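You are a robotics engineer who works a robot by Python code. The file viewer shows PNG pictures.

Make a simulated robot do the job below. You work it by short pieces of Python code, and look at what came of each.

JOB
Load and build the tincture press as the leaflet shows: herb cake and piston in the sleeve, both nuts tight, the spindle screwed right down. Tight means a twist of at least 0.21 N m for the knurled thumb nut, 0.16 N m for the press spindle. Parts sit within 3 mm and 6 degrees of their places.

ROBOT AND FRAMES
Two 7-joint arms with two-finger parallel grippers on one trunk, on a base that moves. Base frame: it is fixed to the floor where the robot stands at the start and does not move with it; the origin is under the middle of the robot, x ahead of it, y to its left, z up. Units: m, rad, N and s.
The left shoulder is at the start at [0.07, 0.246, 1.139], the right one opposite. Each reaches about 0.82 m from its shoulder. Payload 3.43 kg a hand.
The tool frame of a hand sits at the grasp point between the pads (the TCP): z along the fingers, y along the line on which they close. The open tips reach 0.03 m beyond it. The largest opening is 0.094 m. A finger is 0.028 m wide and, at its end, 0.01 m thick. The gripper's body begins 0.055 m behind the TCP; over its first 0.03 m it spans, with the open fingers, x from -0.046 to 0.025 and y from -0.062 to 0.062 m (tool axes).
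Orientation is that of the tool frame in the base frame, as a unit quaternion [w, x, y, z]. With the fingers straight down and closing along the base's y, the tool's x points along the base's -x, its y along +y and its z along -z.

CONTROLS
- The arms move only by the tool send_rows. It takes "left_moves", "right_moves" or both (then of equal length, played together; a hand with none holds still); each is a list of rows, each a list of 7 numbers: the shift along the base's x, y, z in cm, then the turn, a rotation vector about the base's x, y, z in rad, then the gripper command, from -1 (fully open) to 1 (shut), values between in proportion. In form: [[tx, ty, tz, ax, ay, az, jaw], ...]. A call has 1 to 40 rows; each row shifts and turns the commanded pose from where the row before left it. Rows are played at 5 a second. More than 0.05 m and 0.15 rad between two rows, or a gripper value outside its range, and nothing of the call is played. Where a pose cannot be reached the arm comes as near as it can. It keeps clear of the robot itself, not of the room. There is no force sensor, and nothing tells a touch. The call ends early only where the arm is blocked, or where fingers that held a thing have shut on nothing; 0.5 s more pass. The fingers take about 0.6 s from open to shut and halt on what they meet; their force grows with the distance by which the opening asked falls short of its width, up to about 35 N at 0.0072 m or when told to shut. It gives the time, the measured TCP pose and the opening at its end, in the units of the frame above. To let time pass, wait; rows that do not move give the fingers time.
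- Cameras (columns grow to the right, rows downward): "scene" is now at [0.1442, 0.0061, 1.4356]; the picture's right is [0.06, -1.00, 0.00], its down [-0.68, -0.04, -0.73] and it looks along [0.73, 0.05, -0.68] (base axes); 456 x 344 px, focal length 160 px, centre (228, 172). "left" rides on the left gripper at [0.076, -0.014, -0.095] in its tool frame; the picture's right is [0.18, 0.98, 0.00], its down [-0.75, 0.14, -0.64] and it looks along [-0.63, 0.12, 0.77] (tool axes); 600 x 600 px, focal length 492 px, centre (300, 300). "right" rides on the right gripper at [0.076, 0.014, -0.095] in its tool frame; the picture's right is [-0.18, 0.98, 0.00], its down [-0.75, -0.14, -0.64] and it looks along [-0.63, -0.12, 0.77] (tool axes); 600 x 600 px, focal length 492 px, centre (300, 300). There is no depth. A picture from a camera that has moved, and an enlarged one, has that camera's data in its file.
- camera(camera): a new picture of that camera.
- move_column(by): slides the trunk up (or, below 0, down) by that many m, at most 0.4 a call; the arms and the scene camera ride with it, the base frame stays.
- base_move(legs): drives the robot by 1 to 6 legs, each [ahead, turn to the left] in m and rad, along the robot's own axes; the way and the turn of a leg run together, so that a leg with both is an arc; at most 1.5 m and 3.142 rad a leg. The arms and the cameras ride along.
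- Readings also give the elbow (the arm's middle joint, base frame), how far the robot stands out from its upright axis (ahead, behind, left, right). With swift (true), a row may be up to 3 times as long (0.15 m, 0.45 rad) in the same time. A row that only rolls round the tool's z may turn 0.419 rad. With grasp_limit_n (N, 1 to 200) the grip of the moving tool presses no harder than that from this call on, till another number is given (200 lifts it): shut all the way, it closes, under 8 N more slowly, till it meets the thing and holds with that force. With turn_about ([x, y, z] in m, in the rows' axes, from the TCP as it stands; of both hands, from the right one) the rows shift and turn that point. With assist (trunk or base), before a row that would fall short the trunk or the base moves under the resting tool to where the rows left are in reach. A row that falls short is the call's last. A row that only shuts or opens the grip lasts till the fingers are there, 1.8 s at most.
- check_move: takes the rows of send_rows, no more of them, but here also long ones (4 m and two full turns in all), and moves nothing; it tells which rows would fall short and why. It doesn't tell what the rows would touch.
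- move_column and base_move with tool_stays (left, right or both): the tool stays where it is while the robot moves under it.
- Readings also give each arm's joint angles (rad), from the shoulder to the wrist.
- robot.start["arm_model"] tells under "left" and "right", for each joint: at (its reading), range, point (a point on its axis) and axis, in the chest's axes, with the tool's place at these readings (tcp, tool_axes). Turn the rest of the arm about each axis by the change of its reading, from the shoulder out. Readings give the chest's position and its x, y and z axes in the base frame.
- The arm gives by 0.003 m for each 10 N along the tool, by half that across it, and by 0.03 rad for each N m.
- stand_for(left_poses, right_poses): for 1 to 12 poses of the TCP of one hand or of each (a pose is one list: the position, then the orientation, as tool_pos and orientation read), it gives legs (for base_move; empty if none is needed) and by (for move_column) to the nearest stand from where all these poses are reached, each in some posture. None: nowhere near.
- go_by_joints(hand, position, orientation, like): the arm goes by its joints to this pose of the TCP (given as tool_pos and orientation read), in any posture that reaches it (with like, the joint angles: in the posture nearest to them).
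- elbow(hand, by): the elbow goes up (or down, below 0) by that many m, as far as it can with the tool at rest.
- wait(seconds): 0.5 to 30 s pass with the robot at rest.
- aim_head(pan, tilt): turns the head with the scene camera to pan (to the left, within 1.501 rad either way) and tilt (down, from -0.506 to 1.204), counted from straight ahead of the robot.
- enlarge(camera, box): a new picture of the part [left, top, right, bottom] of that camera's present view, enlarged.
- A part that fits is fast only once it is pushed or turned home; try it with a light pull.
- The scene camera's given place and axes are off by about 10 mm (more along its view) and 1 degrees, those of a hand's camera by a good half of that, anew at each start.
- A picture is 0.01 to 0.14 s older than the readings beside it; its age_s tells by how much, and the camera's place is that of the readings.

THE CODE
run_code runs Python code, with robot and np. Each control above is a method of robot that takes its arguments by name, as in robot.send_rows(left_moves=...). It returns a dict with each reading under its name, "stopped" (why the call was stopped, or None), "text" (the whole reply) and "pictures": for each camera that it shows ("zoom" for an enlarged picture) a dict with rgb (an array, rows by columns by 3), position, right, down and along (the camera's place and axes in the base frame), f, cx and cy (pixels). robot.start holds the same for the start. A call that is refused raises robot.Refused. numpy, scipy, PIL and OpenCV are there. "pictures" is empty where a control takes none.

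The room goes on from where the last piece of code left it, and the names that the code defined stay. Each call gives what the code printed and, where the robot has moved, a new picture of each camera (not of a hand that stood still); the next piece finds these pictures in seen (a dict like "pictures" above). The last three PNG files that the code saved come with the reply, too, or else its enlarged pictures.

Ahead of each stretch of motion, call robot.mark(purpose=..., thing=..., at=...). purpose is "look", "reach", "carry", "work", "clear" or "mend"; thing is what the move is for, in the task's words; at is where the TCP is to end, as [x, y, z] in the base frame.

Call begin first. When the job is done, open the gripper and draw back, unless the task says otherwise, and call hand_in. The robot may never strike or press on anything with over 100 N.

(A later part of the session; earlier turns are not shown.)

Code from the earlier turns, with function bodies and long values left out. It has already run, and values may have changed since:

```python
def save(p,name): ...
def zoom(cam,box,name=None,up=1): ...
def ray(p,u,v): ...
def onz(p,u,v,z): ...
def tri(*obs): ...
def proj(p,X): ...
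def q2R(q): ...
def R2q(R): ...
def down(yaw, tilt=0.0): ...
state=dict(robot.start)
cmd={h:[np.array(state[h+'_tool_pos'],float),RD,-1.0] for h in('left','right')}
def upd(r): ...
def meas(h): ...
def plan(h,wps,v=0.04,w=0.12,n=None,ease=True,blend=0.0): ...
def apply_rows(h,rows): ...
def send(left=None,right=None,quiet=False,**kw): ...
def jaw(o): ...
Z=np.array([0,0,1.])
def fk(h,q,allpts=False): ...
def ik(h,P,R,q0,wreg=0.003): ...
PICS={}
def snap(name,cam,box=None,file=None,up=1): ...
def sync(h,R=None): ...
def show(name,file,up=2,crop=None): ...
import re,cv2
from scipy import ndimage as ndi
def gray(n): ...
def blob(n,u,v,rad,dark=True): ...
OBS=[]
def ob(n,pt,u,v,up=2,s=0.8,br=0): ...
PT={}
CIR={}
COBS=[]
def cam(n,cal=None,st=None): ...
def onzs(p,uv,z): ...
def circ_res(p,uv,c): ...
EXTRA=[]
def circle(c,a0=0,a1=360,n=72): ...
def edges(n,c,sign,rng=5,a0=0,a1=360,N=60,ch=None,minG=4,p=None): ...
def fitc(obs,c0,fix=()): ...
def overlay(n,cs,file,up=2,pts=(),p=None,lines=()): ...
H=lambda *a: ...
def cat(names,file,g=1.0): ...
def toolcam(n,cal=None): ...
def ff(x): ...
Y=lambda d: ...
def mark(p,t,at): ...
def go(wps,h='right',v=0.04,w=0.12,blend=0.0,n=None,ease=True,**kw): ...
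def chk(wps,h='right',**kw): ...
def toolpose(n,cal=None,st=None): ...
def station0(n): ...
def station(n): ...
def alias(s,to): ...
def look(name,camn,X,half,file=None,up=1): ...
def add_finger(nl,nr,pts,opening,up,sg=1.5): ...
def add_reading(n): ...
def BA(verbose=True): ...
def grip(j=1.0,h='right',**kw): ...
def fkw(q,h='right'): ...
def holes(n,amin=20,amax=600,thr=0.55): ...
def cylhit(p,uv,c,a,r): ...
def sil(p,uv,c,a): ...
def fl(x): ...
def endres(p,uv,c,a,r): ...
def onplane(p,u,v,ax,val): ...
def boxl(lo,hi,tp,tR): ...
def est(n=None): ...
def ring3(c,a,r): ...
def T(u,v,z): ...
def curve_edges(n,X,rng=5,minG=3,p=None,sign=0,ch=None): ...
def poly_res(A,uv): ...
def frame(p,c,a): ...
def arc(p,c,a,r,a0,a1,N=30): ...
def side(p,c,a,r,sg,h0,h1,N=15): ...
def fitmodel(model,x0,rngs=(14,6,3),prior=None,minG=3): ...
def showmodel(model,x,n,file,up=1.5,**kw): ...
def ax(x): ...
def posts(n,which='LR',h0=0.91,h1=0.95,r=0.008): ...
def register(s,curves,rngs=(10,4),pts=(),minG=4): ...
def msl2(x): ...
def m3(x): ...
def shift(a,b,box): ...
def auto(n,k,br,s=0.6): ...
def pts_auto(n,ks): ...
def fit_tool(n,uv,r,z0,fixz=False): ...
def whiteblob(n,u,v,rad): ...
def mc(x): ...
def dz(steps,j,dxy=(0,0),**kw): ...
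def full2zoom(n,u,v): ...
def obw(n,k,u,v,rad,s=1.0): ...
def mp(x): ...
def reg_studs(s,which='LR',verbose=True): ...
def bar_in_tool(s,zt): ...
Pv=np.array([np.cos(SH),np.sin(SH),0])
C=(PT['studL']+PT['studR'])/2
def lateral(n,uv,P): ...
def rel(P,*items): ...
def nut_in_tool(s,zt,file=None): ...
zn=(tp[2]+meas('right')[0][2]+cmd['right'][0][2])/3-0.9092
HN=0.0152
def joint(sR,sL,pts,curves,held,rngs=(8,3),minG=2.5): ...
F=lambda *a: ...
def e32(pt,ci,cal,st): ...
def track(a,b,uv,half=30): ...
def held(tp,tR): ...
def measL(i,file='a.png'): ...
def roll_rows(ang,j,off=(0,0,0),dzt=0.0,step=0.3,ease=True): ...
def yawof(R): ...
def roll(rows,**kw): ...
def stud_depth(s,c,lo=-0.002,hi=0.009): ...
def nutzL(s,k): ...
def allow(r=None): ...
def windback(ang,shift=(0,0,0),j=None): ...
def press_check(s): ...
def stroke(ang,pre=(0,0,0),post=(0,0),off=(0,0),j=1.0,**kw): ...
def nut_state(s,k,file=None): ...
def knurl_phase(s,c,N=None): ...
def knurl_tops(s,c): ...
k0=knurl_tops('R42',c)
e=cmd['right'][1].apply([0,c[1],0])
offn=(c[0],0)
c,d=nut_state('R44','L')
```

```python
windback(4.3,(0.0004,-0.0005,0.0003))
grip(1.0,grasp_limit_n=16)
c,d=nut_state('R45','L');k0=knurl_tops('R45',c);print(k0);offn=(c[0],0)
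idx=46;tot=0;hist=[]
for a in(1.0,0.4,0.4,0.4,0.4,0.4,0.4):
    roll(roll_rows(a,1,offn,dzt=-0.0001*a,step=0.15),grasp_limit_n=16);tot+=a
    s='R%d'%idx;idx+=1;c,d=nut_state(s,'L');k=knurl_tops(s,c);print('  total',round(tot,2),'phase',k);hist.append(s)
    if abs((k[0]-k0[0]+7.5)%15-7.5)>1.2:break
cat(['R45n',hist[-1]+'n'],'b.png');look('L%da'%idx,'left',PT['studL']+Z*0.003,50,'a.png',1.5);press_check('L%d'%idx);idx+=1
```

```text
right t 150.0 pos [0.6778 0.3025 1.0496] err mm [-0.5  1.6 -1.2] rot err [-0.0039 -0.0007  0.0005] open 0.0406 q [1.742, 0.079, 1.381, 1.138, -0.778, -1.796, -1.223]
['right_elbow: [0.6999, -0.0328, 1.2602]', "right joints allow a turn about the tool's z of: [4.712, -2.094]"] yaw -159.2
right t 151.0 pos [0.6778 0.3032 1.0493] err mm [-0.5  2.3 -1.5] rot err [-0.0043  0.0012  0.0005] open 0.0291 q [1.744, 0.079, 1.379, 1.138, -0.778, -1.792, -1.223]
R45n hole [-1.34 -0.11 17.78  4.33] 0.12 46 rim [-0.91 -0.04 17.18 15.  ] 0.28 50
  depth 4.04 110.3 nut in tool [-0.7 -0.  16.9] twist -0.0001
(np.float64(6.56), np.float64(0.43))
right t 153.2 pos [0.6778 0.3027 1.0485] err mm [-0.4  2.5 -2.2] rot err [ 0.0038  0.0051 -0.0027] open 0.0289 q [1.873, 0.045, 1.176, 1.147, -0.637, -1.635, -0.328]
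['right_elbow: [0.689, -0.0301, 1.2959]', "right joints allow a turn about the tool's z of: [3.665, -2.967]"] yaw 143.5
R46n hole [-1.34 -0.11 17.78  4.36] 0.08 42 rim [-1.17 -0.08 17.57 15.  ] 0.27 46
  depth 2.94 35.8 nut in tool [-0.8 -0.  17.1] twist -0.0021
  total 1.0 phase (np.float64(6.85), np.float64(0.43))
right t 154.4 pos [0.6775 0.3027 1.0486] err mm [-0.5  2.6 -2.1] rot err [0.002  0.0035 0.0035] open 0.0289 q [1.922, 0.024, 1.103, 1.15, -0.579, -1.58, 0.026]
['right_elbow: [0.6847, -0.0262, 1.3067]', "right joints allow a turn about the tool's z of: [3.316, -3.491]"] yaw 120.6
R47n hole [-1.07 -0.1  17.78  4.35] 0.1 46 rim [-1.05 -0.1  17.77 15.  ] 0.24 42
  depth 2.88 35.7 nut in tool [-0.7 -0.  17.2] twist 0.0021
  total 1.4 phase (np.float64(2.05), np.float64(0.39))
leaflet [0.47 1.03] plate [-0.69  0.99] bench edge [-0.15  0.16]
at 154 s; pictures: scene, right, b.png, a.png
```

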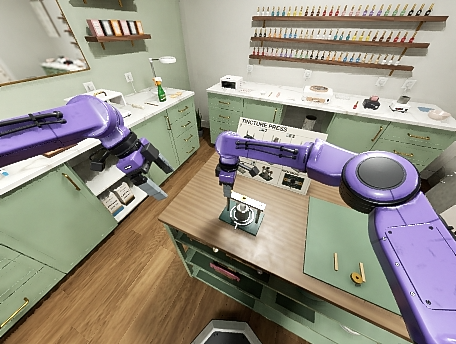

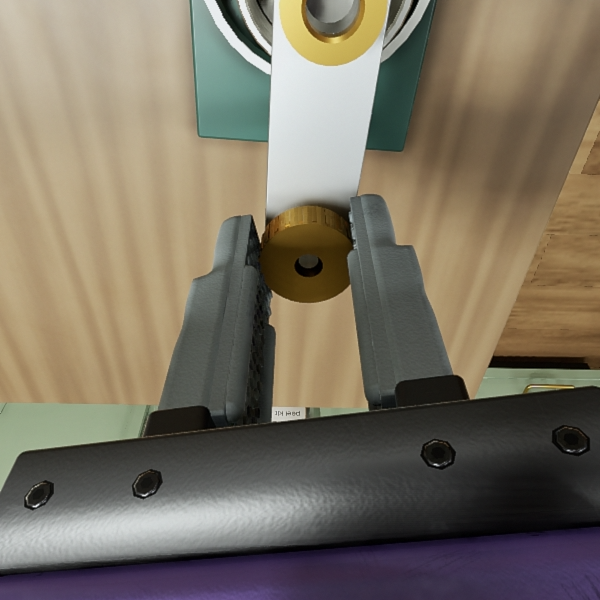

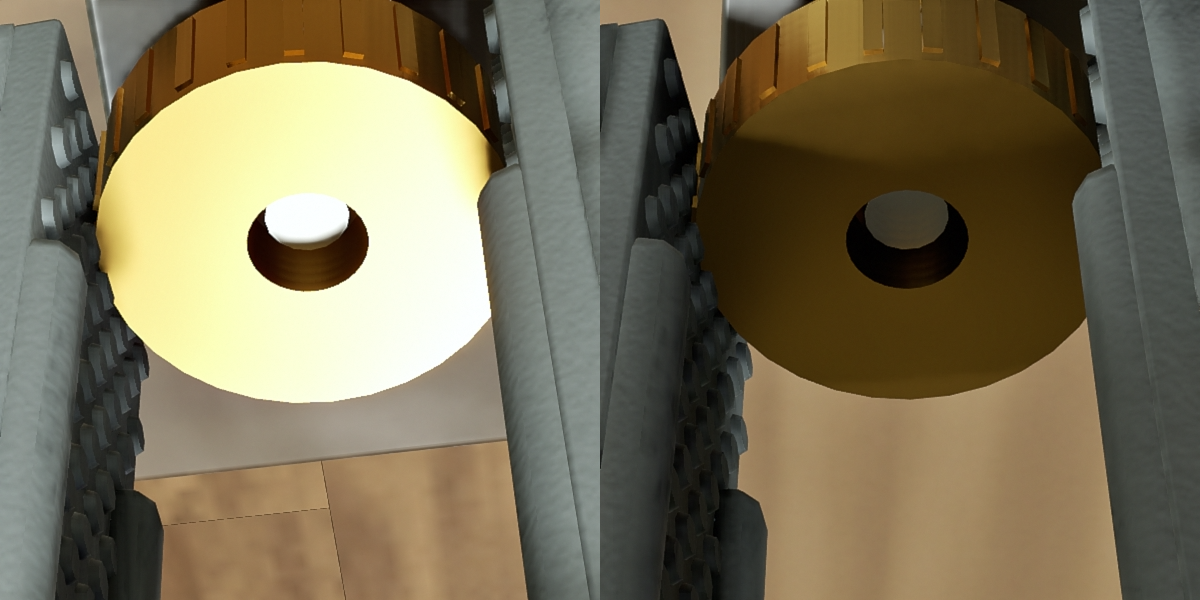

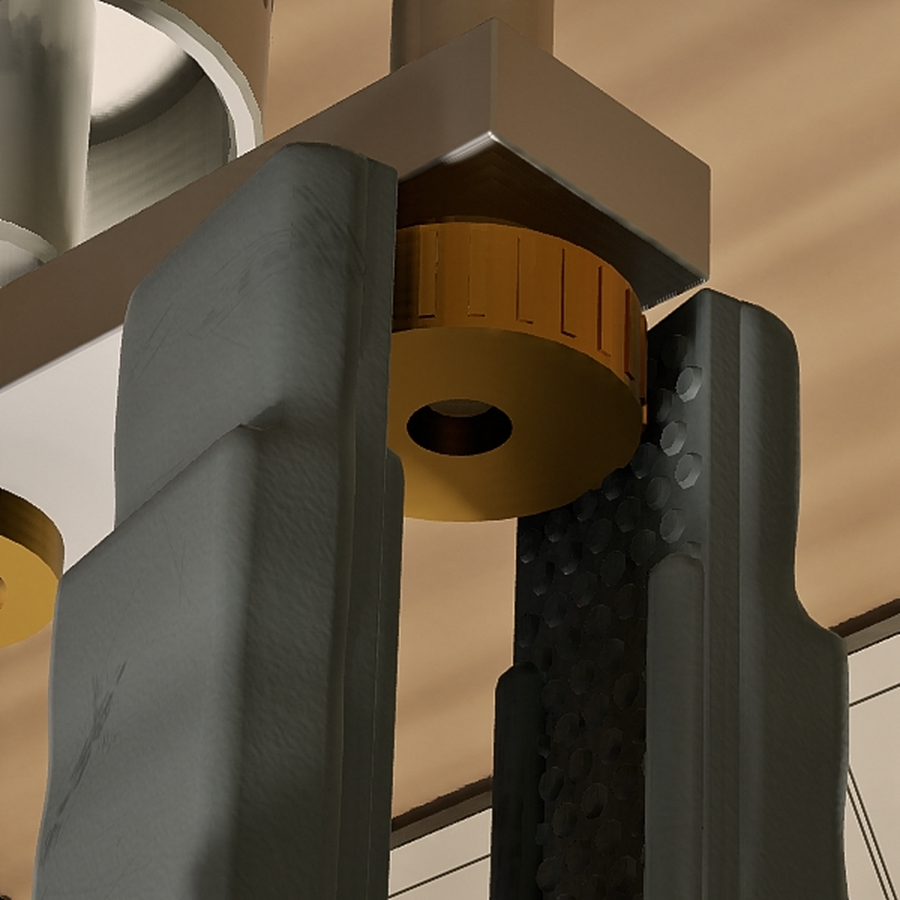

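```python
def yaw_vis(s,k='L'):
    """true heading of the tool from the crossbar's long edges in its own picture"""
    P=PT['stud'+k];sg=-1 if k=='L' else 1;ctr=(PT['cFL']+PT['cFR'])/2;ed=(PT['cFL']-PT['cFR']);ed/=np.linalg.norm(ed);wv=PT['cBL']-PT['cFL'];out=[]
    t0=(P-ctr)@ed
    for o in(0*wv,wv):
        X=ctr+o+np.outer(t0+sg*np.linspace(0.022,0.05,40),ed);uv=curve_edges(s,X,6,6)
        if len(uv)>15:
            W=onzs(cam(s,st={}),uv,ctr[2]);l=cv2.fitLine((W[:,:2]*1000).astype(np.float32),cv2.DIST_HUBER,0.1,1e-3,1e-4).ravel();out.append((np.arctan2(l[1],l[0])-np.arctan2(ed[1],ed[0])+np.pi/2)%np.pi-np.pi/2)
    return np.round(out,4)
grip(1.0,grasp_limit_n=32)
s='R%d'%idx;idx+=1;c,d=nut_state(s,'L');k0=knurl_tops(s,c);print('phase',k0);tot=0
for a in(0.12,0.12):
    roll(roll_rows(a,1,offn,step=0.06,ease=False),grasp_limit_n=32);tot+=a
    s='R%d'%idx;idx+=1;c,d=nut_state(s,'L');k=knurl_tops(s,c);print('  total deg',round(np.degrees(tot),1),'phase',k);hist.append(s)
cat([h+'n' for h in hist[-3:]],'b.png');press_check('L%d'%idx);idx+=1
```

```text
right t 154.9 pos [0.6775 0.3027 1.0486] err mm [-0.5  2.6 -2.1] rot err [0.002  0.0035 0.0008] open 0.0282 q [1.922, 0.024, 1.103, 1.15, -0.579, -1.58, 0.026]
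R49n hole [-1.07 -0.09 17.78  4.35] 0.1 46 rim [-1.03 -0.09 17.74 15.  ] 0.24 43
  depth 2.88 32.2 nut in tool [-0.7 -0.  17.2] twist 0.001
phase (np.float64(1.98), np.float64(0.4))
right t 156.2 pos [0.6775 0.3026 1.0486] err mm [-0.4  2.6 -2.1] rot err [0.0066 0.0028 0.0014] open 0.0282 q [1.939, 0.014, 1.073, 1.147, -0.555, -1.56, 0.127]
['right_elbow: [0.6817, -0.0274, 1.3103]', "right joints allow a turn about the tool's z of: [3.142, -3.491]"] yaw 113.7
R50n hole [-1.07 -0.08 17.78  4.35] 0.09 46 rim [-1.06 -0.08 17.78 15.  ] 0.29 46
  depth 2.86 31.5 nut in tool [-1.1 -0.1 17.8] twist 0.0002
  total deg 6.9 phase (np.float64(1.98), np.float64(0.38))
right t 157.2 pos [0.6774 0.3028 1.0487] err mm [-0.5  2.8 -2. ] rot err [0.0024 0.0032 0.0037] open 0.0282 q [1.957, 0.002, 1.044, 1.145, -0.527, -1.543, 0.229]
['right_elbow: [0.6785, -0.026, 1.3121]', "right joints allow a turn about the tool's z of: [2.967, -3.665]"] yaw 106.9
R51n hole [-0.91 -0.08 17.78  4.35] 0.09 46 rim [-0.85 -0.07 17.72 15.  ] 0.27 49
  depth 2.84 30.0 nut in tool [-0.7 -0.  17.5] twist 0.0021
  total deg 13.8 phase (np.float64(0.48), np.float64(0.45))
leaflet [29.3  33.08] plate [-0.41  1.  ] bench edge [-0.12  0.38]
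at 157 s; pictures: scene, right, b.png
```

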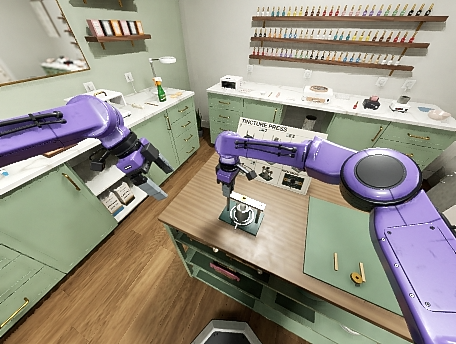

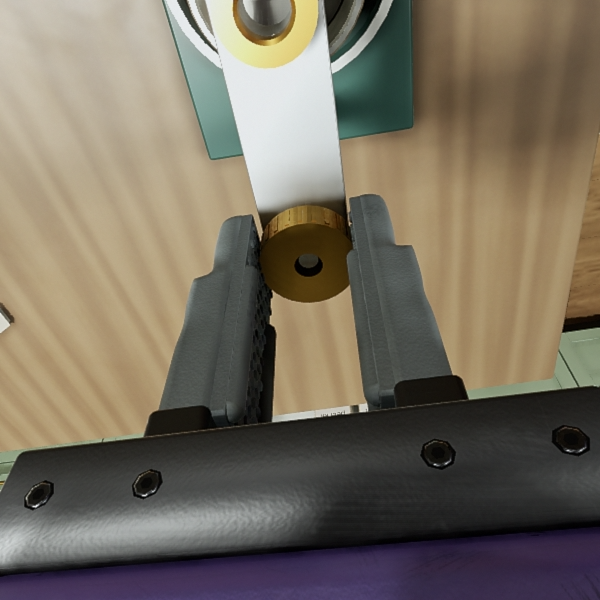

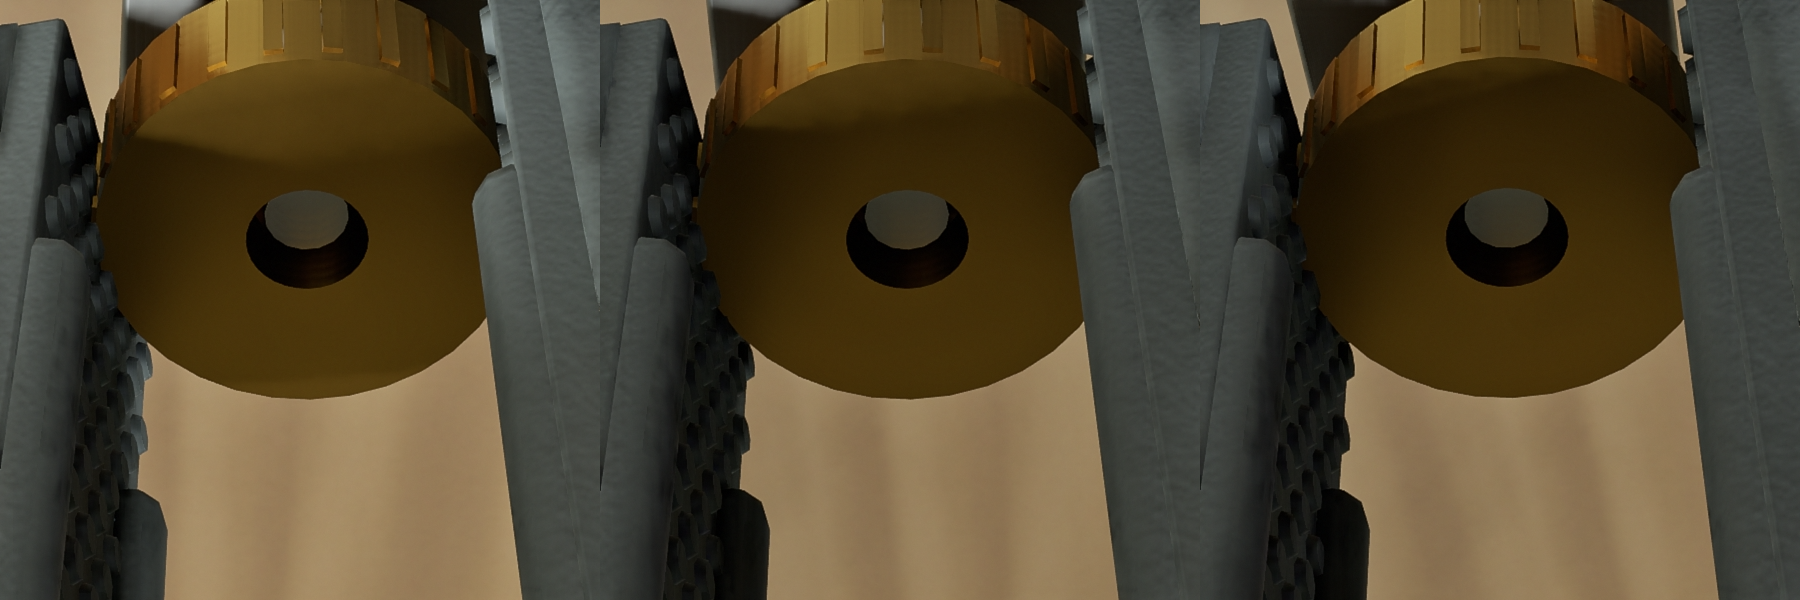

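```python
k0=k
roll(roll_rows(0.10,1,offn,step=0.05,ease=False),grasp_limit_n=34)
s='R%d'%idx;idx+=1;c,d=nut_state(s,'L');k=knurl_tops(s,c);print('hand turned 5.7 deg; phase',k0,k);hist.append(s)
cat([h+'n' for h in hist[-2:]],'b.png');press_check('L%d'%idx);idx+=1
```

```text
right t 158.0 pos [0.6774 0.3029 1.0487] err mm [-0.4  2.9 -2. ] rot err [0.001  0.0044 0.0097] open 0.0282 q [1.953, 0.003, 1.047, 1.147, -0.532, -1.545, 0.326]
['right_elbow: [0.6785, -0.026, 1.3121]', "right joints allow a turn about the tool's z of: [2.967, -3.84]"] yaw 101.1
R53n hole [-0.76 -0.06 17.78  4.35] 0.1 46 rim [-0.74 -0.07 17.77 15.  ] 0.31 49
  depth 2.84 33.2 nut in tool [-0.5 -0.  17.4] twist 0.01
hand turned 5.7 deg; phase (np.float64(0.48), np.float64(0.45)) (np.float64(-0.83), np.float64(0.51))
leaflet [0.23 1.76] plate [-0.84  1.06] bench edge [-0.35  0.37]
at 158 s; pictures: scene, right, b.png
```

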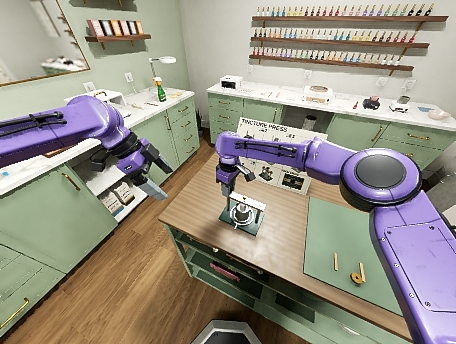

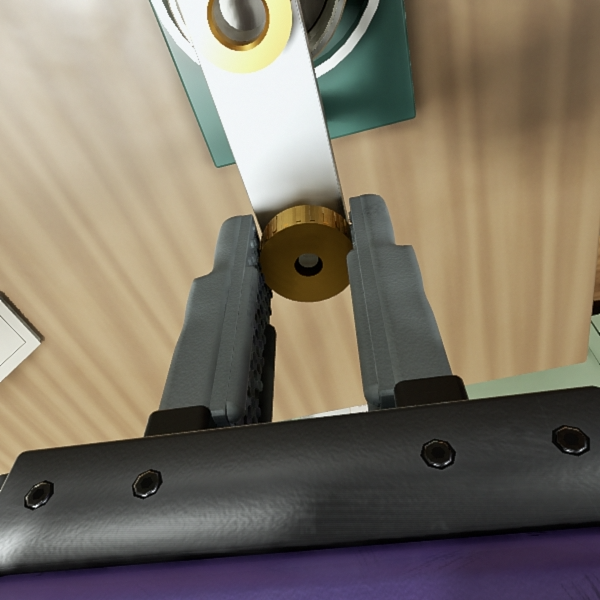

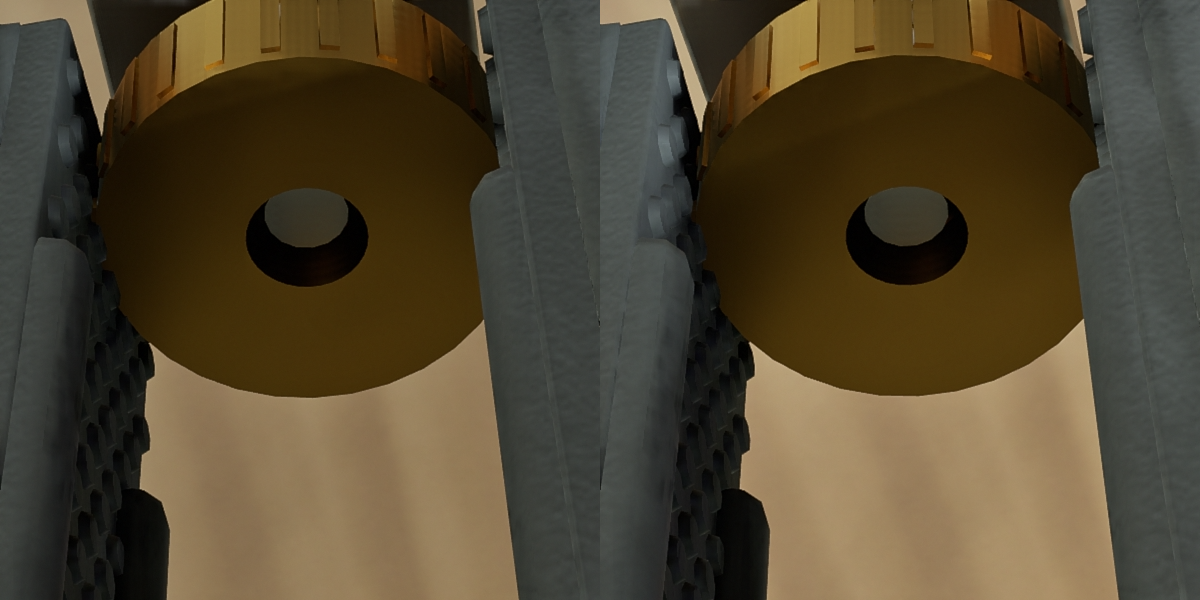

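```python
k0=k
roll(roll_rows(0.10,1,(c[0],0),step=0.05,ease=False),grasp_limit_n=34)
s='R%d'%idx;idx+=1;c,d=nut_state(s,'L');k=knurl_tops(s,c);print('hand turned 5.7 deg; phase',k0,k);hist.append(s)
cat([h+'n' for h in hist[-2:]],'b.png');press_check('L%d'%idx);idx+=1
```

```text
right t 158.8 pos [0.6774 0.3029 1.0488] err mm [-0.3  2.9 -1.9] rot err [0.0013 0.0015 0.0187] open 0.0282 q [1.969, -0.003, 1.025, 1.148, -0.513, -1.527, 0.405]
['right_elbow: [0.6749, -0.0229, 1.315]', "right joints allow a turn about the tool's z of: [2.793, -3.84]"] yaw 95.4
R55n hole [-0.72 -0.05 17.78  4.35] 0.1 46 rim [-0.78 -0.08 17.89 15.  ] 0.25 49
  depth 2.84 36.5 nut in tool [-0.2  0.  17.1] twist 0.0162
hand turned 5.7 deg; phase (np.float64(-0.83), np.float64(0.51)) (np.float64(-2.35), np.float64(0.45))
leaflet [0.61 1.95] plate [-0.66  0.91] bench edge [-0.27  0.4 ]
at 159 s; pictures: scene, right, b.png
```

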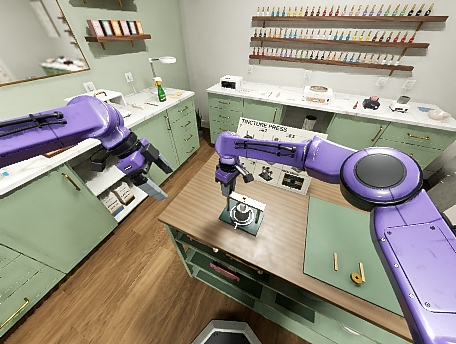

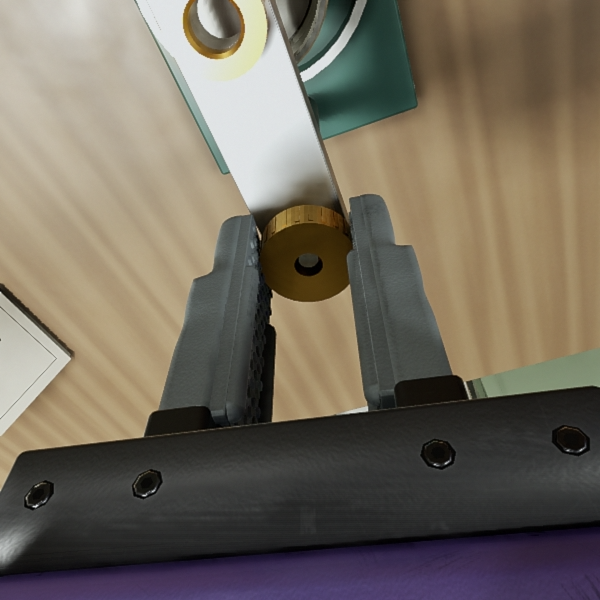

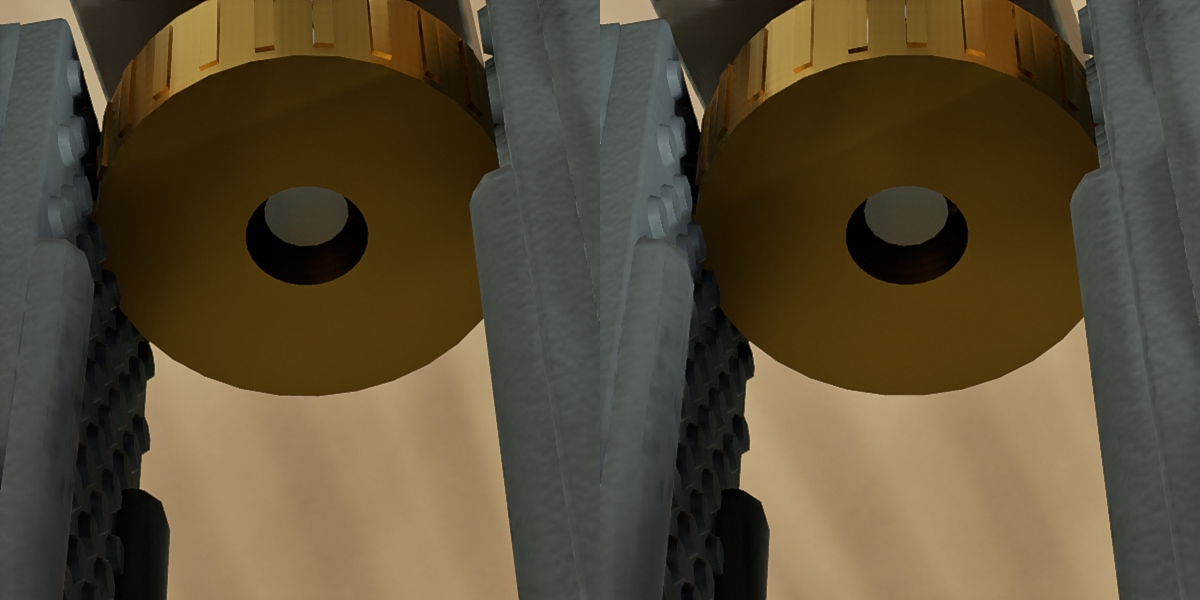

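```python
e1=tri((cam('R15a'),637/1.5,783/1.5),(cam('S2b'),545/2,488/2));e2=tri((cam('R15a'),680/1.5,803/1.5),(cam('S2b'),522/2,482/2));print(e1,e2)
zs=e2[0][2];a_=onz(cam('R25'),1174/2,620/2,zs);b_=onz(cam('R25'),950/2,607/2,zs);sd2=(b_-a_)/np.linalg.norm(b_-a_);SK=np.arctan2(sd2[1],sd2[0])
print(a_,b_,np.degrees(SK),'nut to stick edge',np.cross(sd2,PT['nutB']-a_)[2],'along',(PT['nutB']-a_)@sd2)
j=jaw(0.044);p0=cmd['right'][0].copy()
mark('clear','knurled thumb nut',p0+Z*0.05)
grip(j,grasp_limit_n=200)
gn=np.array([*PT['nutB'][:2],0.9268]);YB=down(SK+np.pi/2)
w=[(p0+Z*0.045,cmd['right'][1],j),([0.735,0.09,1.09],YB,j),(gn+[0,0.015,0.08],YB,j),(gn+Z*0.036,YB,j)]
rows=plan('right',w,v=0.035,blend=0.012)+[[0,0,-0.6,0,0,0,j]]
t=robot.check_move(right_moves=rows)['text'];print(len(rows),t)
if t.startswith('every') and abs(np.degrees(SK)-18)<12:
    mark('reach','knurled thumb nut',gn);send(right=rows)
    look('R60a','right',PT['nutB'],75,'a.png',1);print(toolpose('R60')[0],state['right_elbow'])
    look('L60a','left',C-Z*0.02,90,'b.png',2);look('S60a','scene',C-Z*0.04,28,'c.png',2);press_check('L60')
```

```text
(array([ 0.8359, -0.1862,  0.9018]), array([0.0003, 0.0003])) (array([ 0.8331, -0.1796,  0.9017]), array([0.0001, 0.0001]))
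[ 0.7756 -0.1993  0.9017] [ 0.8223 -0.1829  0.9017] 19.31372055378912 nut to stick edge 0.01982486859746161 along 1.6402461088309406e-05
right t 159.9 pos [0.6767 0.3029 1.0511] err mm [-1.   2.9  0.4] rot err [ 0.0042  0.0016 -0.0025] open 0.0443 q [1.972, -0.005, 1.021, 1.15, -0.508, -1.525, 0.421]
19 every row is in reach
right t 164.2 pos [ 0.7664 -0.1813  0.9557] err mm [-2.6 -0.7 -1.1] rot err [-0.     -0.     -0.0005] open 0.0443 q [2.377, 2.084, 0.663, 2.36, -1.218, -2.117, -0.068]
[ 0.7664 -0.1804  0.9568] [0.5928, -0.4691, 1.1093]
leaflet [-0.18  0.38] plate [-0.31  0.49] bench edge [-0.    0.34]
at 164 s; pictures: scene, right, a.png, b.png, c.png
```

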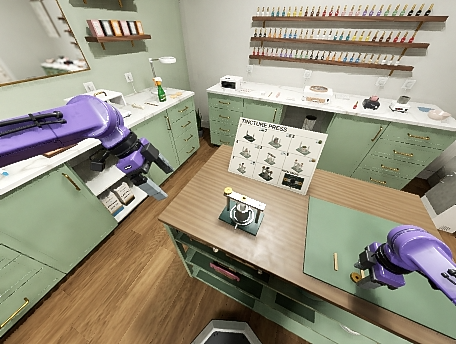

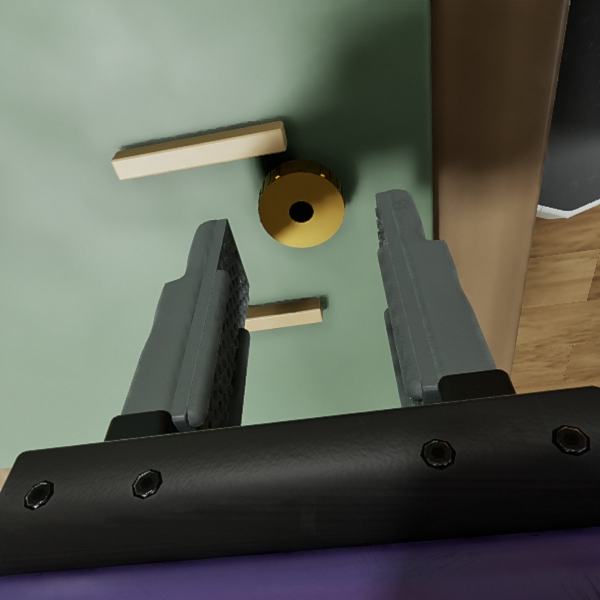

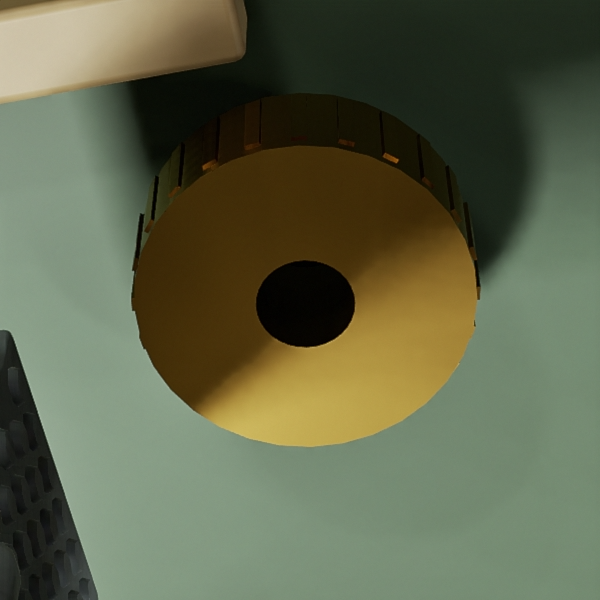

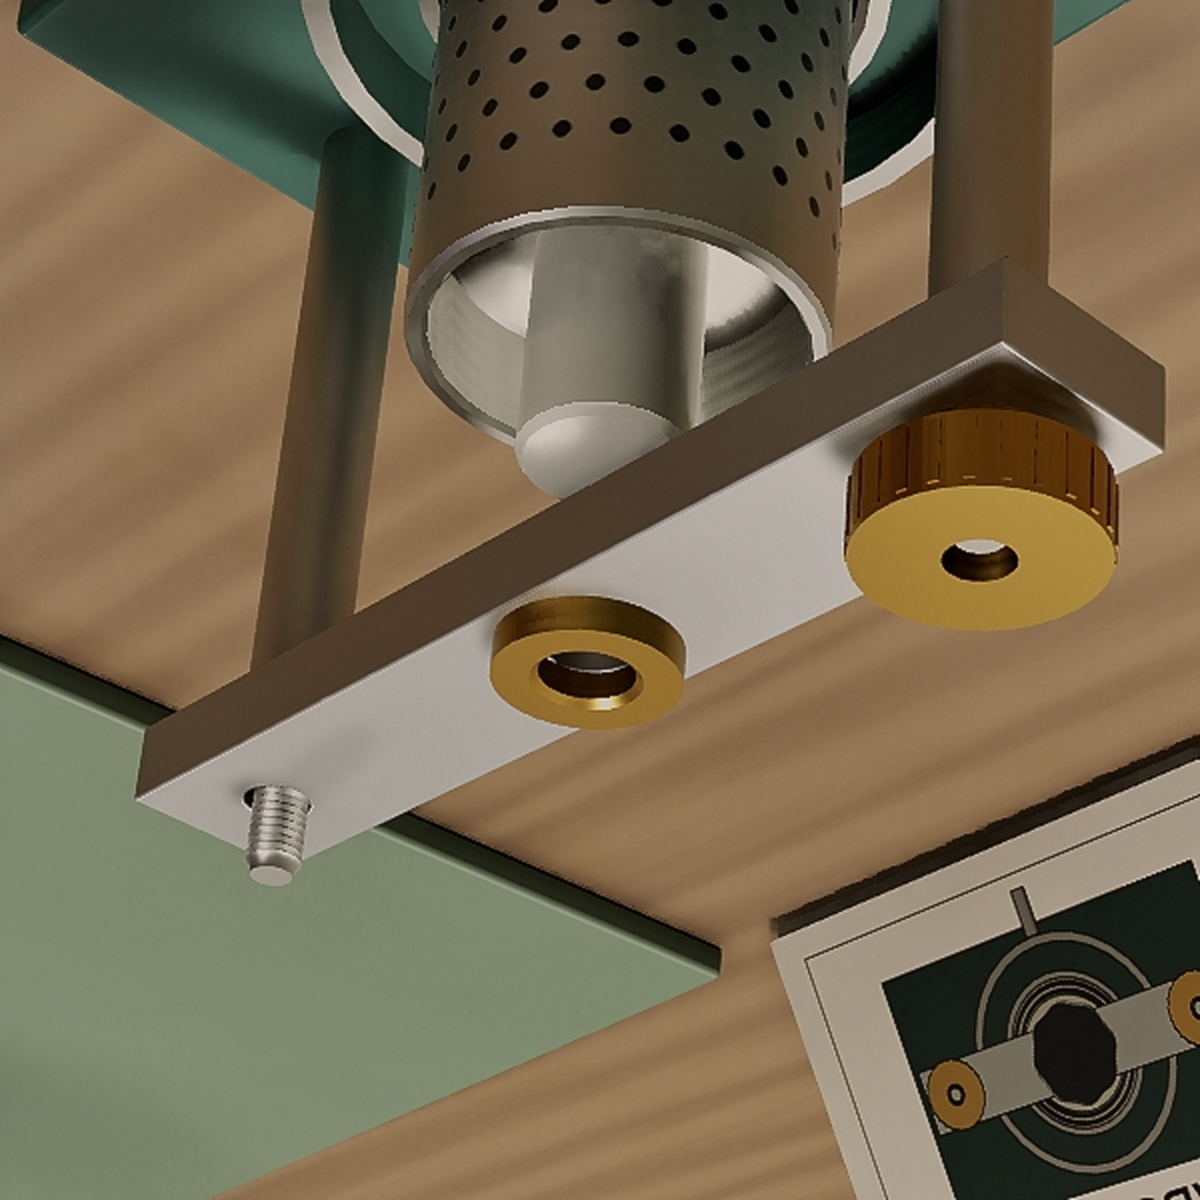

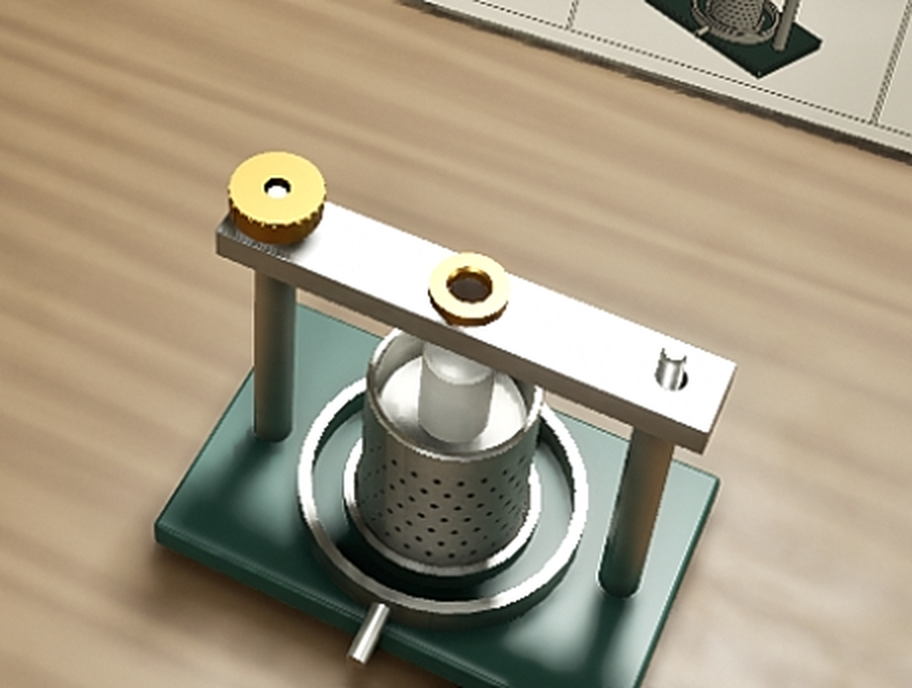

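```python
OBS.append(('R60a','nutB',*blob('R60a',305,305,70),1.5));add_reading('R60')
ob('L60a','studR',271,876);ob('S60a','studR',674,353,s=1.5)
uv=edges('L60a',CIR['ringO'],-1,4,minG=20);uv=uv[((uv[:,0]<205)|((uv[:,0]>428)&(uv[:,0]<462)))&(uv[:,1]<105)];COBS.append(('L60a','ringO',uv,0.9))
COBS.append(('S60a','ringO',edges('S60a',CIR['ringO'],-1,3,a0=-100,a1=100,minG=15),1.2))
for k,a,b in(('dFL',(1004,342),(215,232)),('dFR',(136,798),(709,433))):ob('L60a',k,*a);ob('S60a',k,*b)
CIR['bush2']=CIR['bush'].copy();CIR['nutL']=np.r_[PT['studL']+Z*0.0028,0.015]
for k in('bush2','nutL'):
    for n,rg in(('L60a',4),('S60a',2.5)):COBS.append((n,k,curve_edges(n,arc(cam(n),CIR[k][:3],Z,CIR[k][3],0,360,50),rg),0.9))
EXTRA.append(lambda pt,ci,cal:np.r_[(pt['dFL'][2]-pt['cFL'][2])/2e-4,(pt['dFR'][2]-pt['cFR'][2])/2e-4,(ci['bush2'][2:]-ci['bush'][2:])/1e-4,(ci['nutL'][:2]-pt['studL'][:2])/1e-4])
BA(['nutB','studL','studR','cFR','dFR','cFL','dFL','bush','bush2','nutL'])
tp,tR=toolpose('R60');e=PT['nutB']-tp;print('nut - tcp',e*1000,'tcp - cmd',(tp-cmd['right'][0])*1000)
dz([-8,-10,-7,-3.5,-1.5],jaw(0.042),e[:2]*0.3)
grip(1.0)
snap('R61','right');tp,tR=toolpose('R61');print(tp)
zn=(tp[2]+meas('right')[0][2])/2-0.9092;nt=nut_in_tool('R61',zn,'a.png')
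```

```text
cost 161.8 n 2869
S [-9.5  8.   3.3  3.  13.5 -2.3] +- [0.8 0.8 0.7 1.2 1.2 0.7]
L [ 3.  -4.8  9.4  0.2 -4.3 -6.2] +- [0.2 0.3 0.4 0.7 0.6 0.8]
R [ -2.6  -3.4 -14.  -11.1  -0.5   2.4] +- [0.2 0.2 0.3 0.7 0.8 0.7]
cFL [0.6605 0.3129 1.0167] [0.2 0.2 0.3]
cFR [0.7044 0.155  1.0166] [0.4 0.4 0.3]
dFL [0.6608 0.3132 1.0167] [0.4 0.3 0.3]
dFR [0.7048 0.1554 1.0166] [0.5 0.4 0.4]
nutB [ 0.7689 -0.1807  0.9093] [0.2 0.2 0.4]
studL [0.6779 0.3025 1.029 ] [0.2 0.2 0.3]
studR [0.7134 0.1752 1.0291] [0.2 0.2 0.3]
bush [0.6955 0.2379 1.0222 0.0125] [0.2 0.3 0.3 0.1]
bush2 [0.6959 0.2379 1.0222 0.0125] [0.4 0.3 0.3 0.1]
nutL [0.6779 0.3024 1.032  0.015 ] [0.2 0.2 0.3 0.1]
  bigc L20a sl3 1.84
  bigc R19a sl3 2.3
nut - tcp [  2.1784  -0.1868 -47.2199] tcp - cmd [-2.3278  0.0939 -0.2691]
right t 165.5 pos [ 0.7696 -0.1799  0.9269] err mm [-0.1  0.8  0.1] rot err [-0.0028 -0.0005 -0.0005] open 0.0414 q [2.419, 2.117, 0.546, 2.318, -1.344, -2.049, -0.133]
right t 166.1 pos [ 0.7696 -0.1799  0.9266] err mm [-0.1  0.8 -0.2] rot err [-0.     -0.     -0.0005] open 0.0284 q [2.419, 2.117, 0.546, 2.318, -1.346, -2.049, -0.134]
[ 0.7698 -0.1811  0.9273]
R61n hole [-0.04 -0.08 17.77  4.37] 0.1 60 rim [ 0.69 -0.06 16.86 15.  ] 0.29 43
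at 166 s; pictures: scene, right, a.png
```

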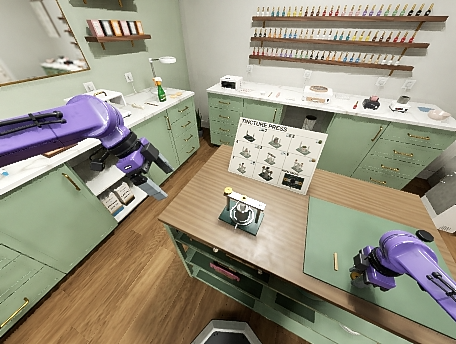

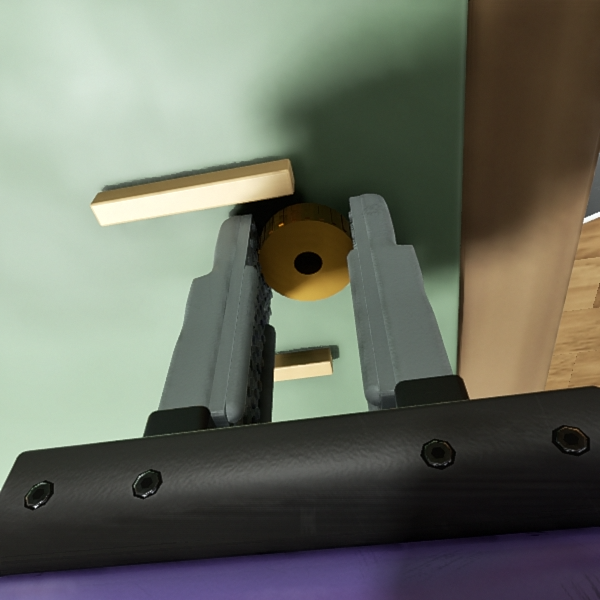

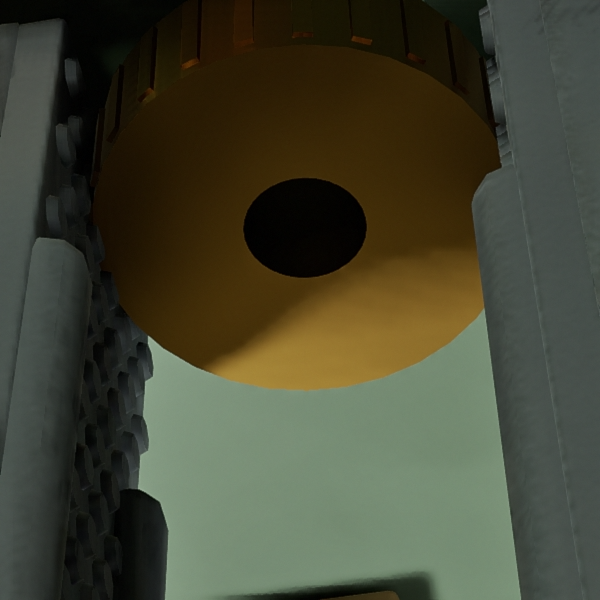

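```python
zn=0.0175;nt=nut_in_tool('R61',zn);yaw=298;nb=np.array([nt[0],nt[1],nt[2]+HN])
tn=PT['studR']-Y(yaw).apply(nb)+[0.0005,-0.0015,0];p0=cmd['right'][0].copy()
w=[(p0+Z*0.03,YB,1),([0.755,-0.02,1.03],Y(200),1),(tn-Pv*0.035+Z*0.028,Y(yaw-8),1),(tn+Z*0.024,Y(yaw),1),(tn+Z*0.012,Y(yaw),1)]
rows=plan('right',w,v=0.025,w=0.14,blend=0.008)+[[0,0,-0.5,0,0,0,1],[0,0,-0.25,0,0,0,1]]
t=robot.check_move(right_moves=rows)['text'];print(len(rows),t)
if t.startswith('every'):
    mark('carry','knurled thumb nut',tn);roll(rows)
    nt2=nut_in_tool('R62',zn);print(toolpose('R62')[0],cmd['right'][0])
    overlay('R62',[CIR['bush2']],'a.png',2,pts=[PT[k] for k in('dFR','FR')]);look('L62a','left',PT['studR']+Z*0.003,50,'b.png',1.5);look('S62a','scene',PT['studR'],28,'c.png',2)
```

```text
R61n hole [ 0.16 -0.05 17.5   4.36] 0.1 60 rim [ 0.74 -0.07 16.81 15.  ] 0.34 43
29 every row is in reach
right t 172.3 pos [0.7145 0.176  1.067 ] err mm [0.5 2.4 0.7] rot err [-0.0038 -0.0024 -0.0018] open 0.0284 q [1.977, 0.517, 1.194, 1.688, -0.74, -1.648, -2.941]
['right_elbow: [0.7505, -0.1518, 1.3105]', "right joints allow a turn about the tool's z of: [5.236, -0.698]"] yaw -62.0
R62n hole [ 0.09 -0.05 17.5   4.37] 0.1 57 rim [ 0.39 -0.   17.07 15.  ] 0.31 48
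[0.714  0.1762 1.0688] [0.714  0.1736 1.0663]
at 172 s; pictures: scene, right, a.png, b.png, c.png
```

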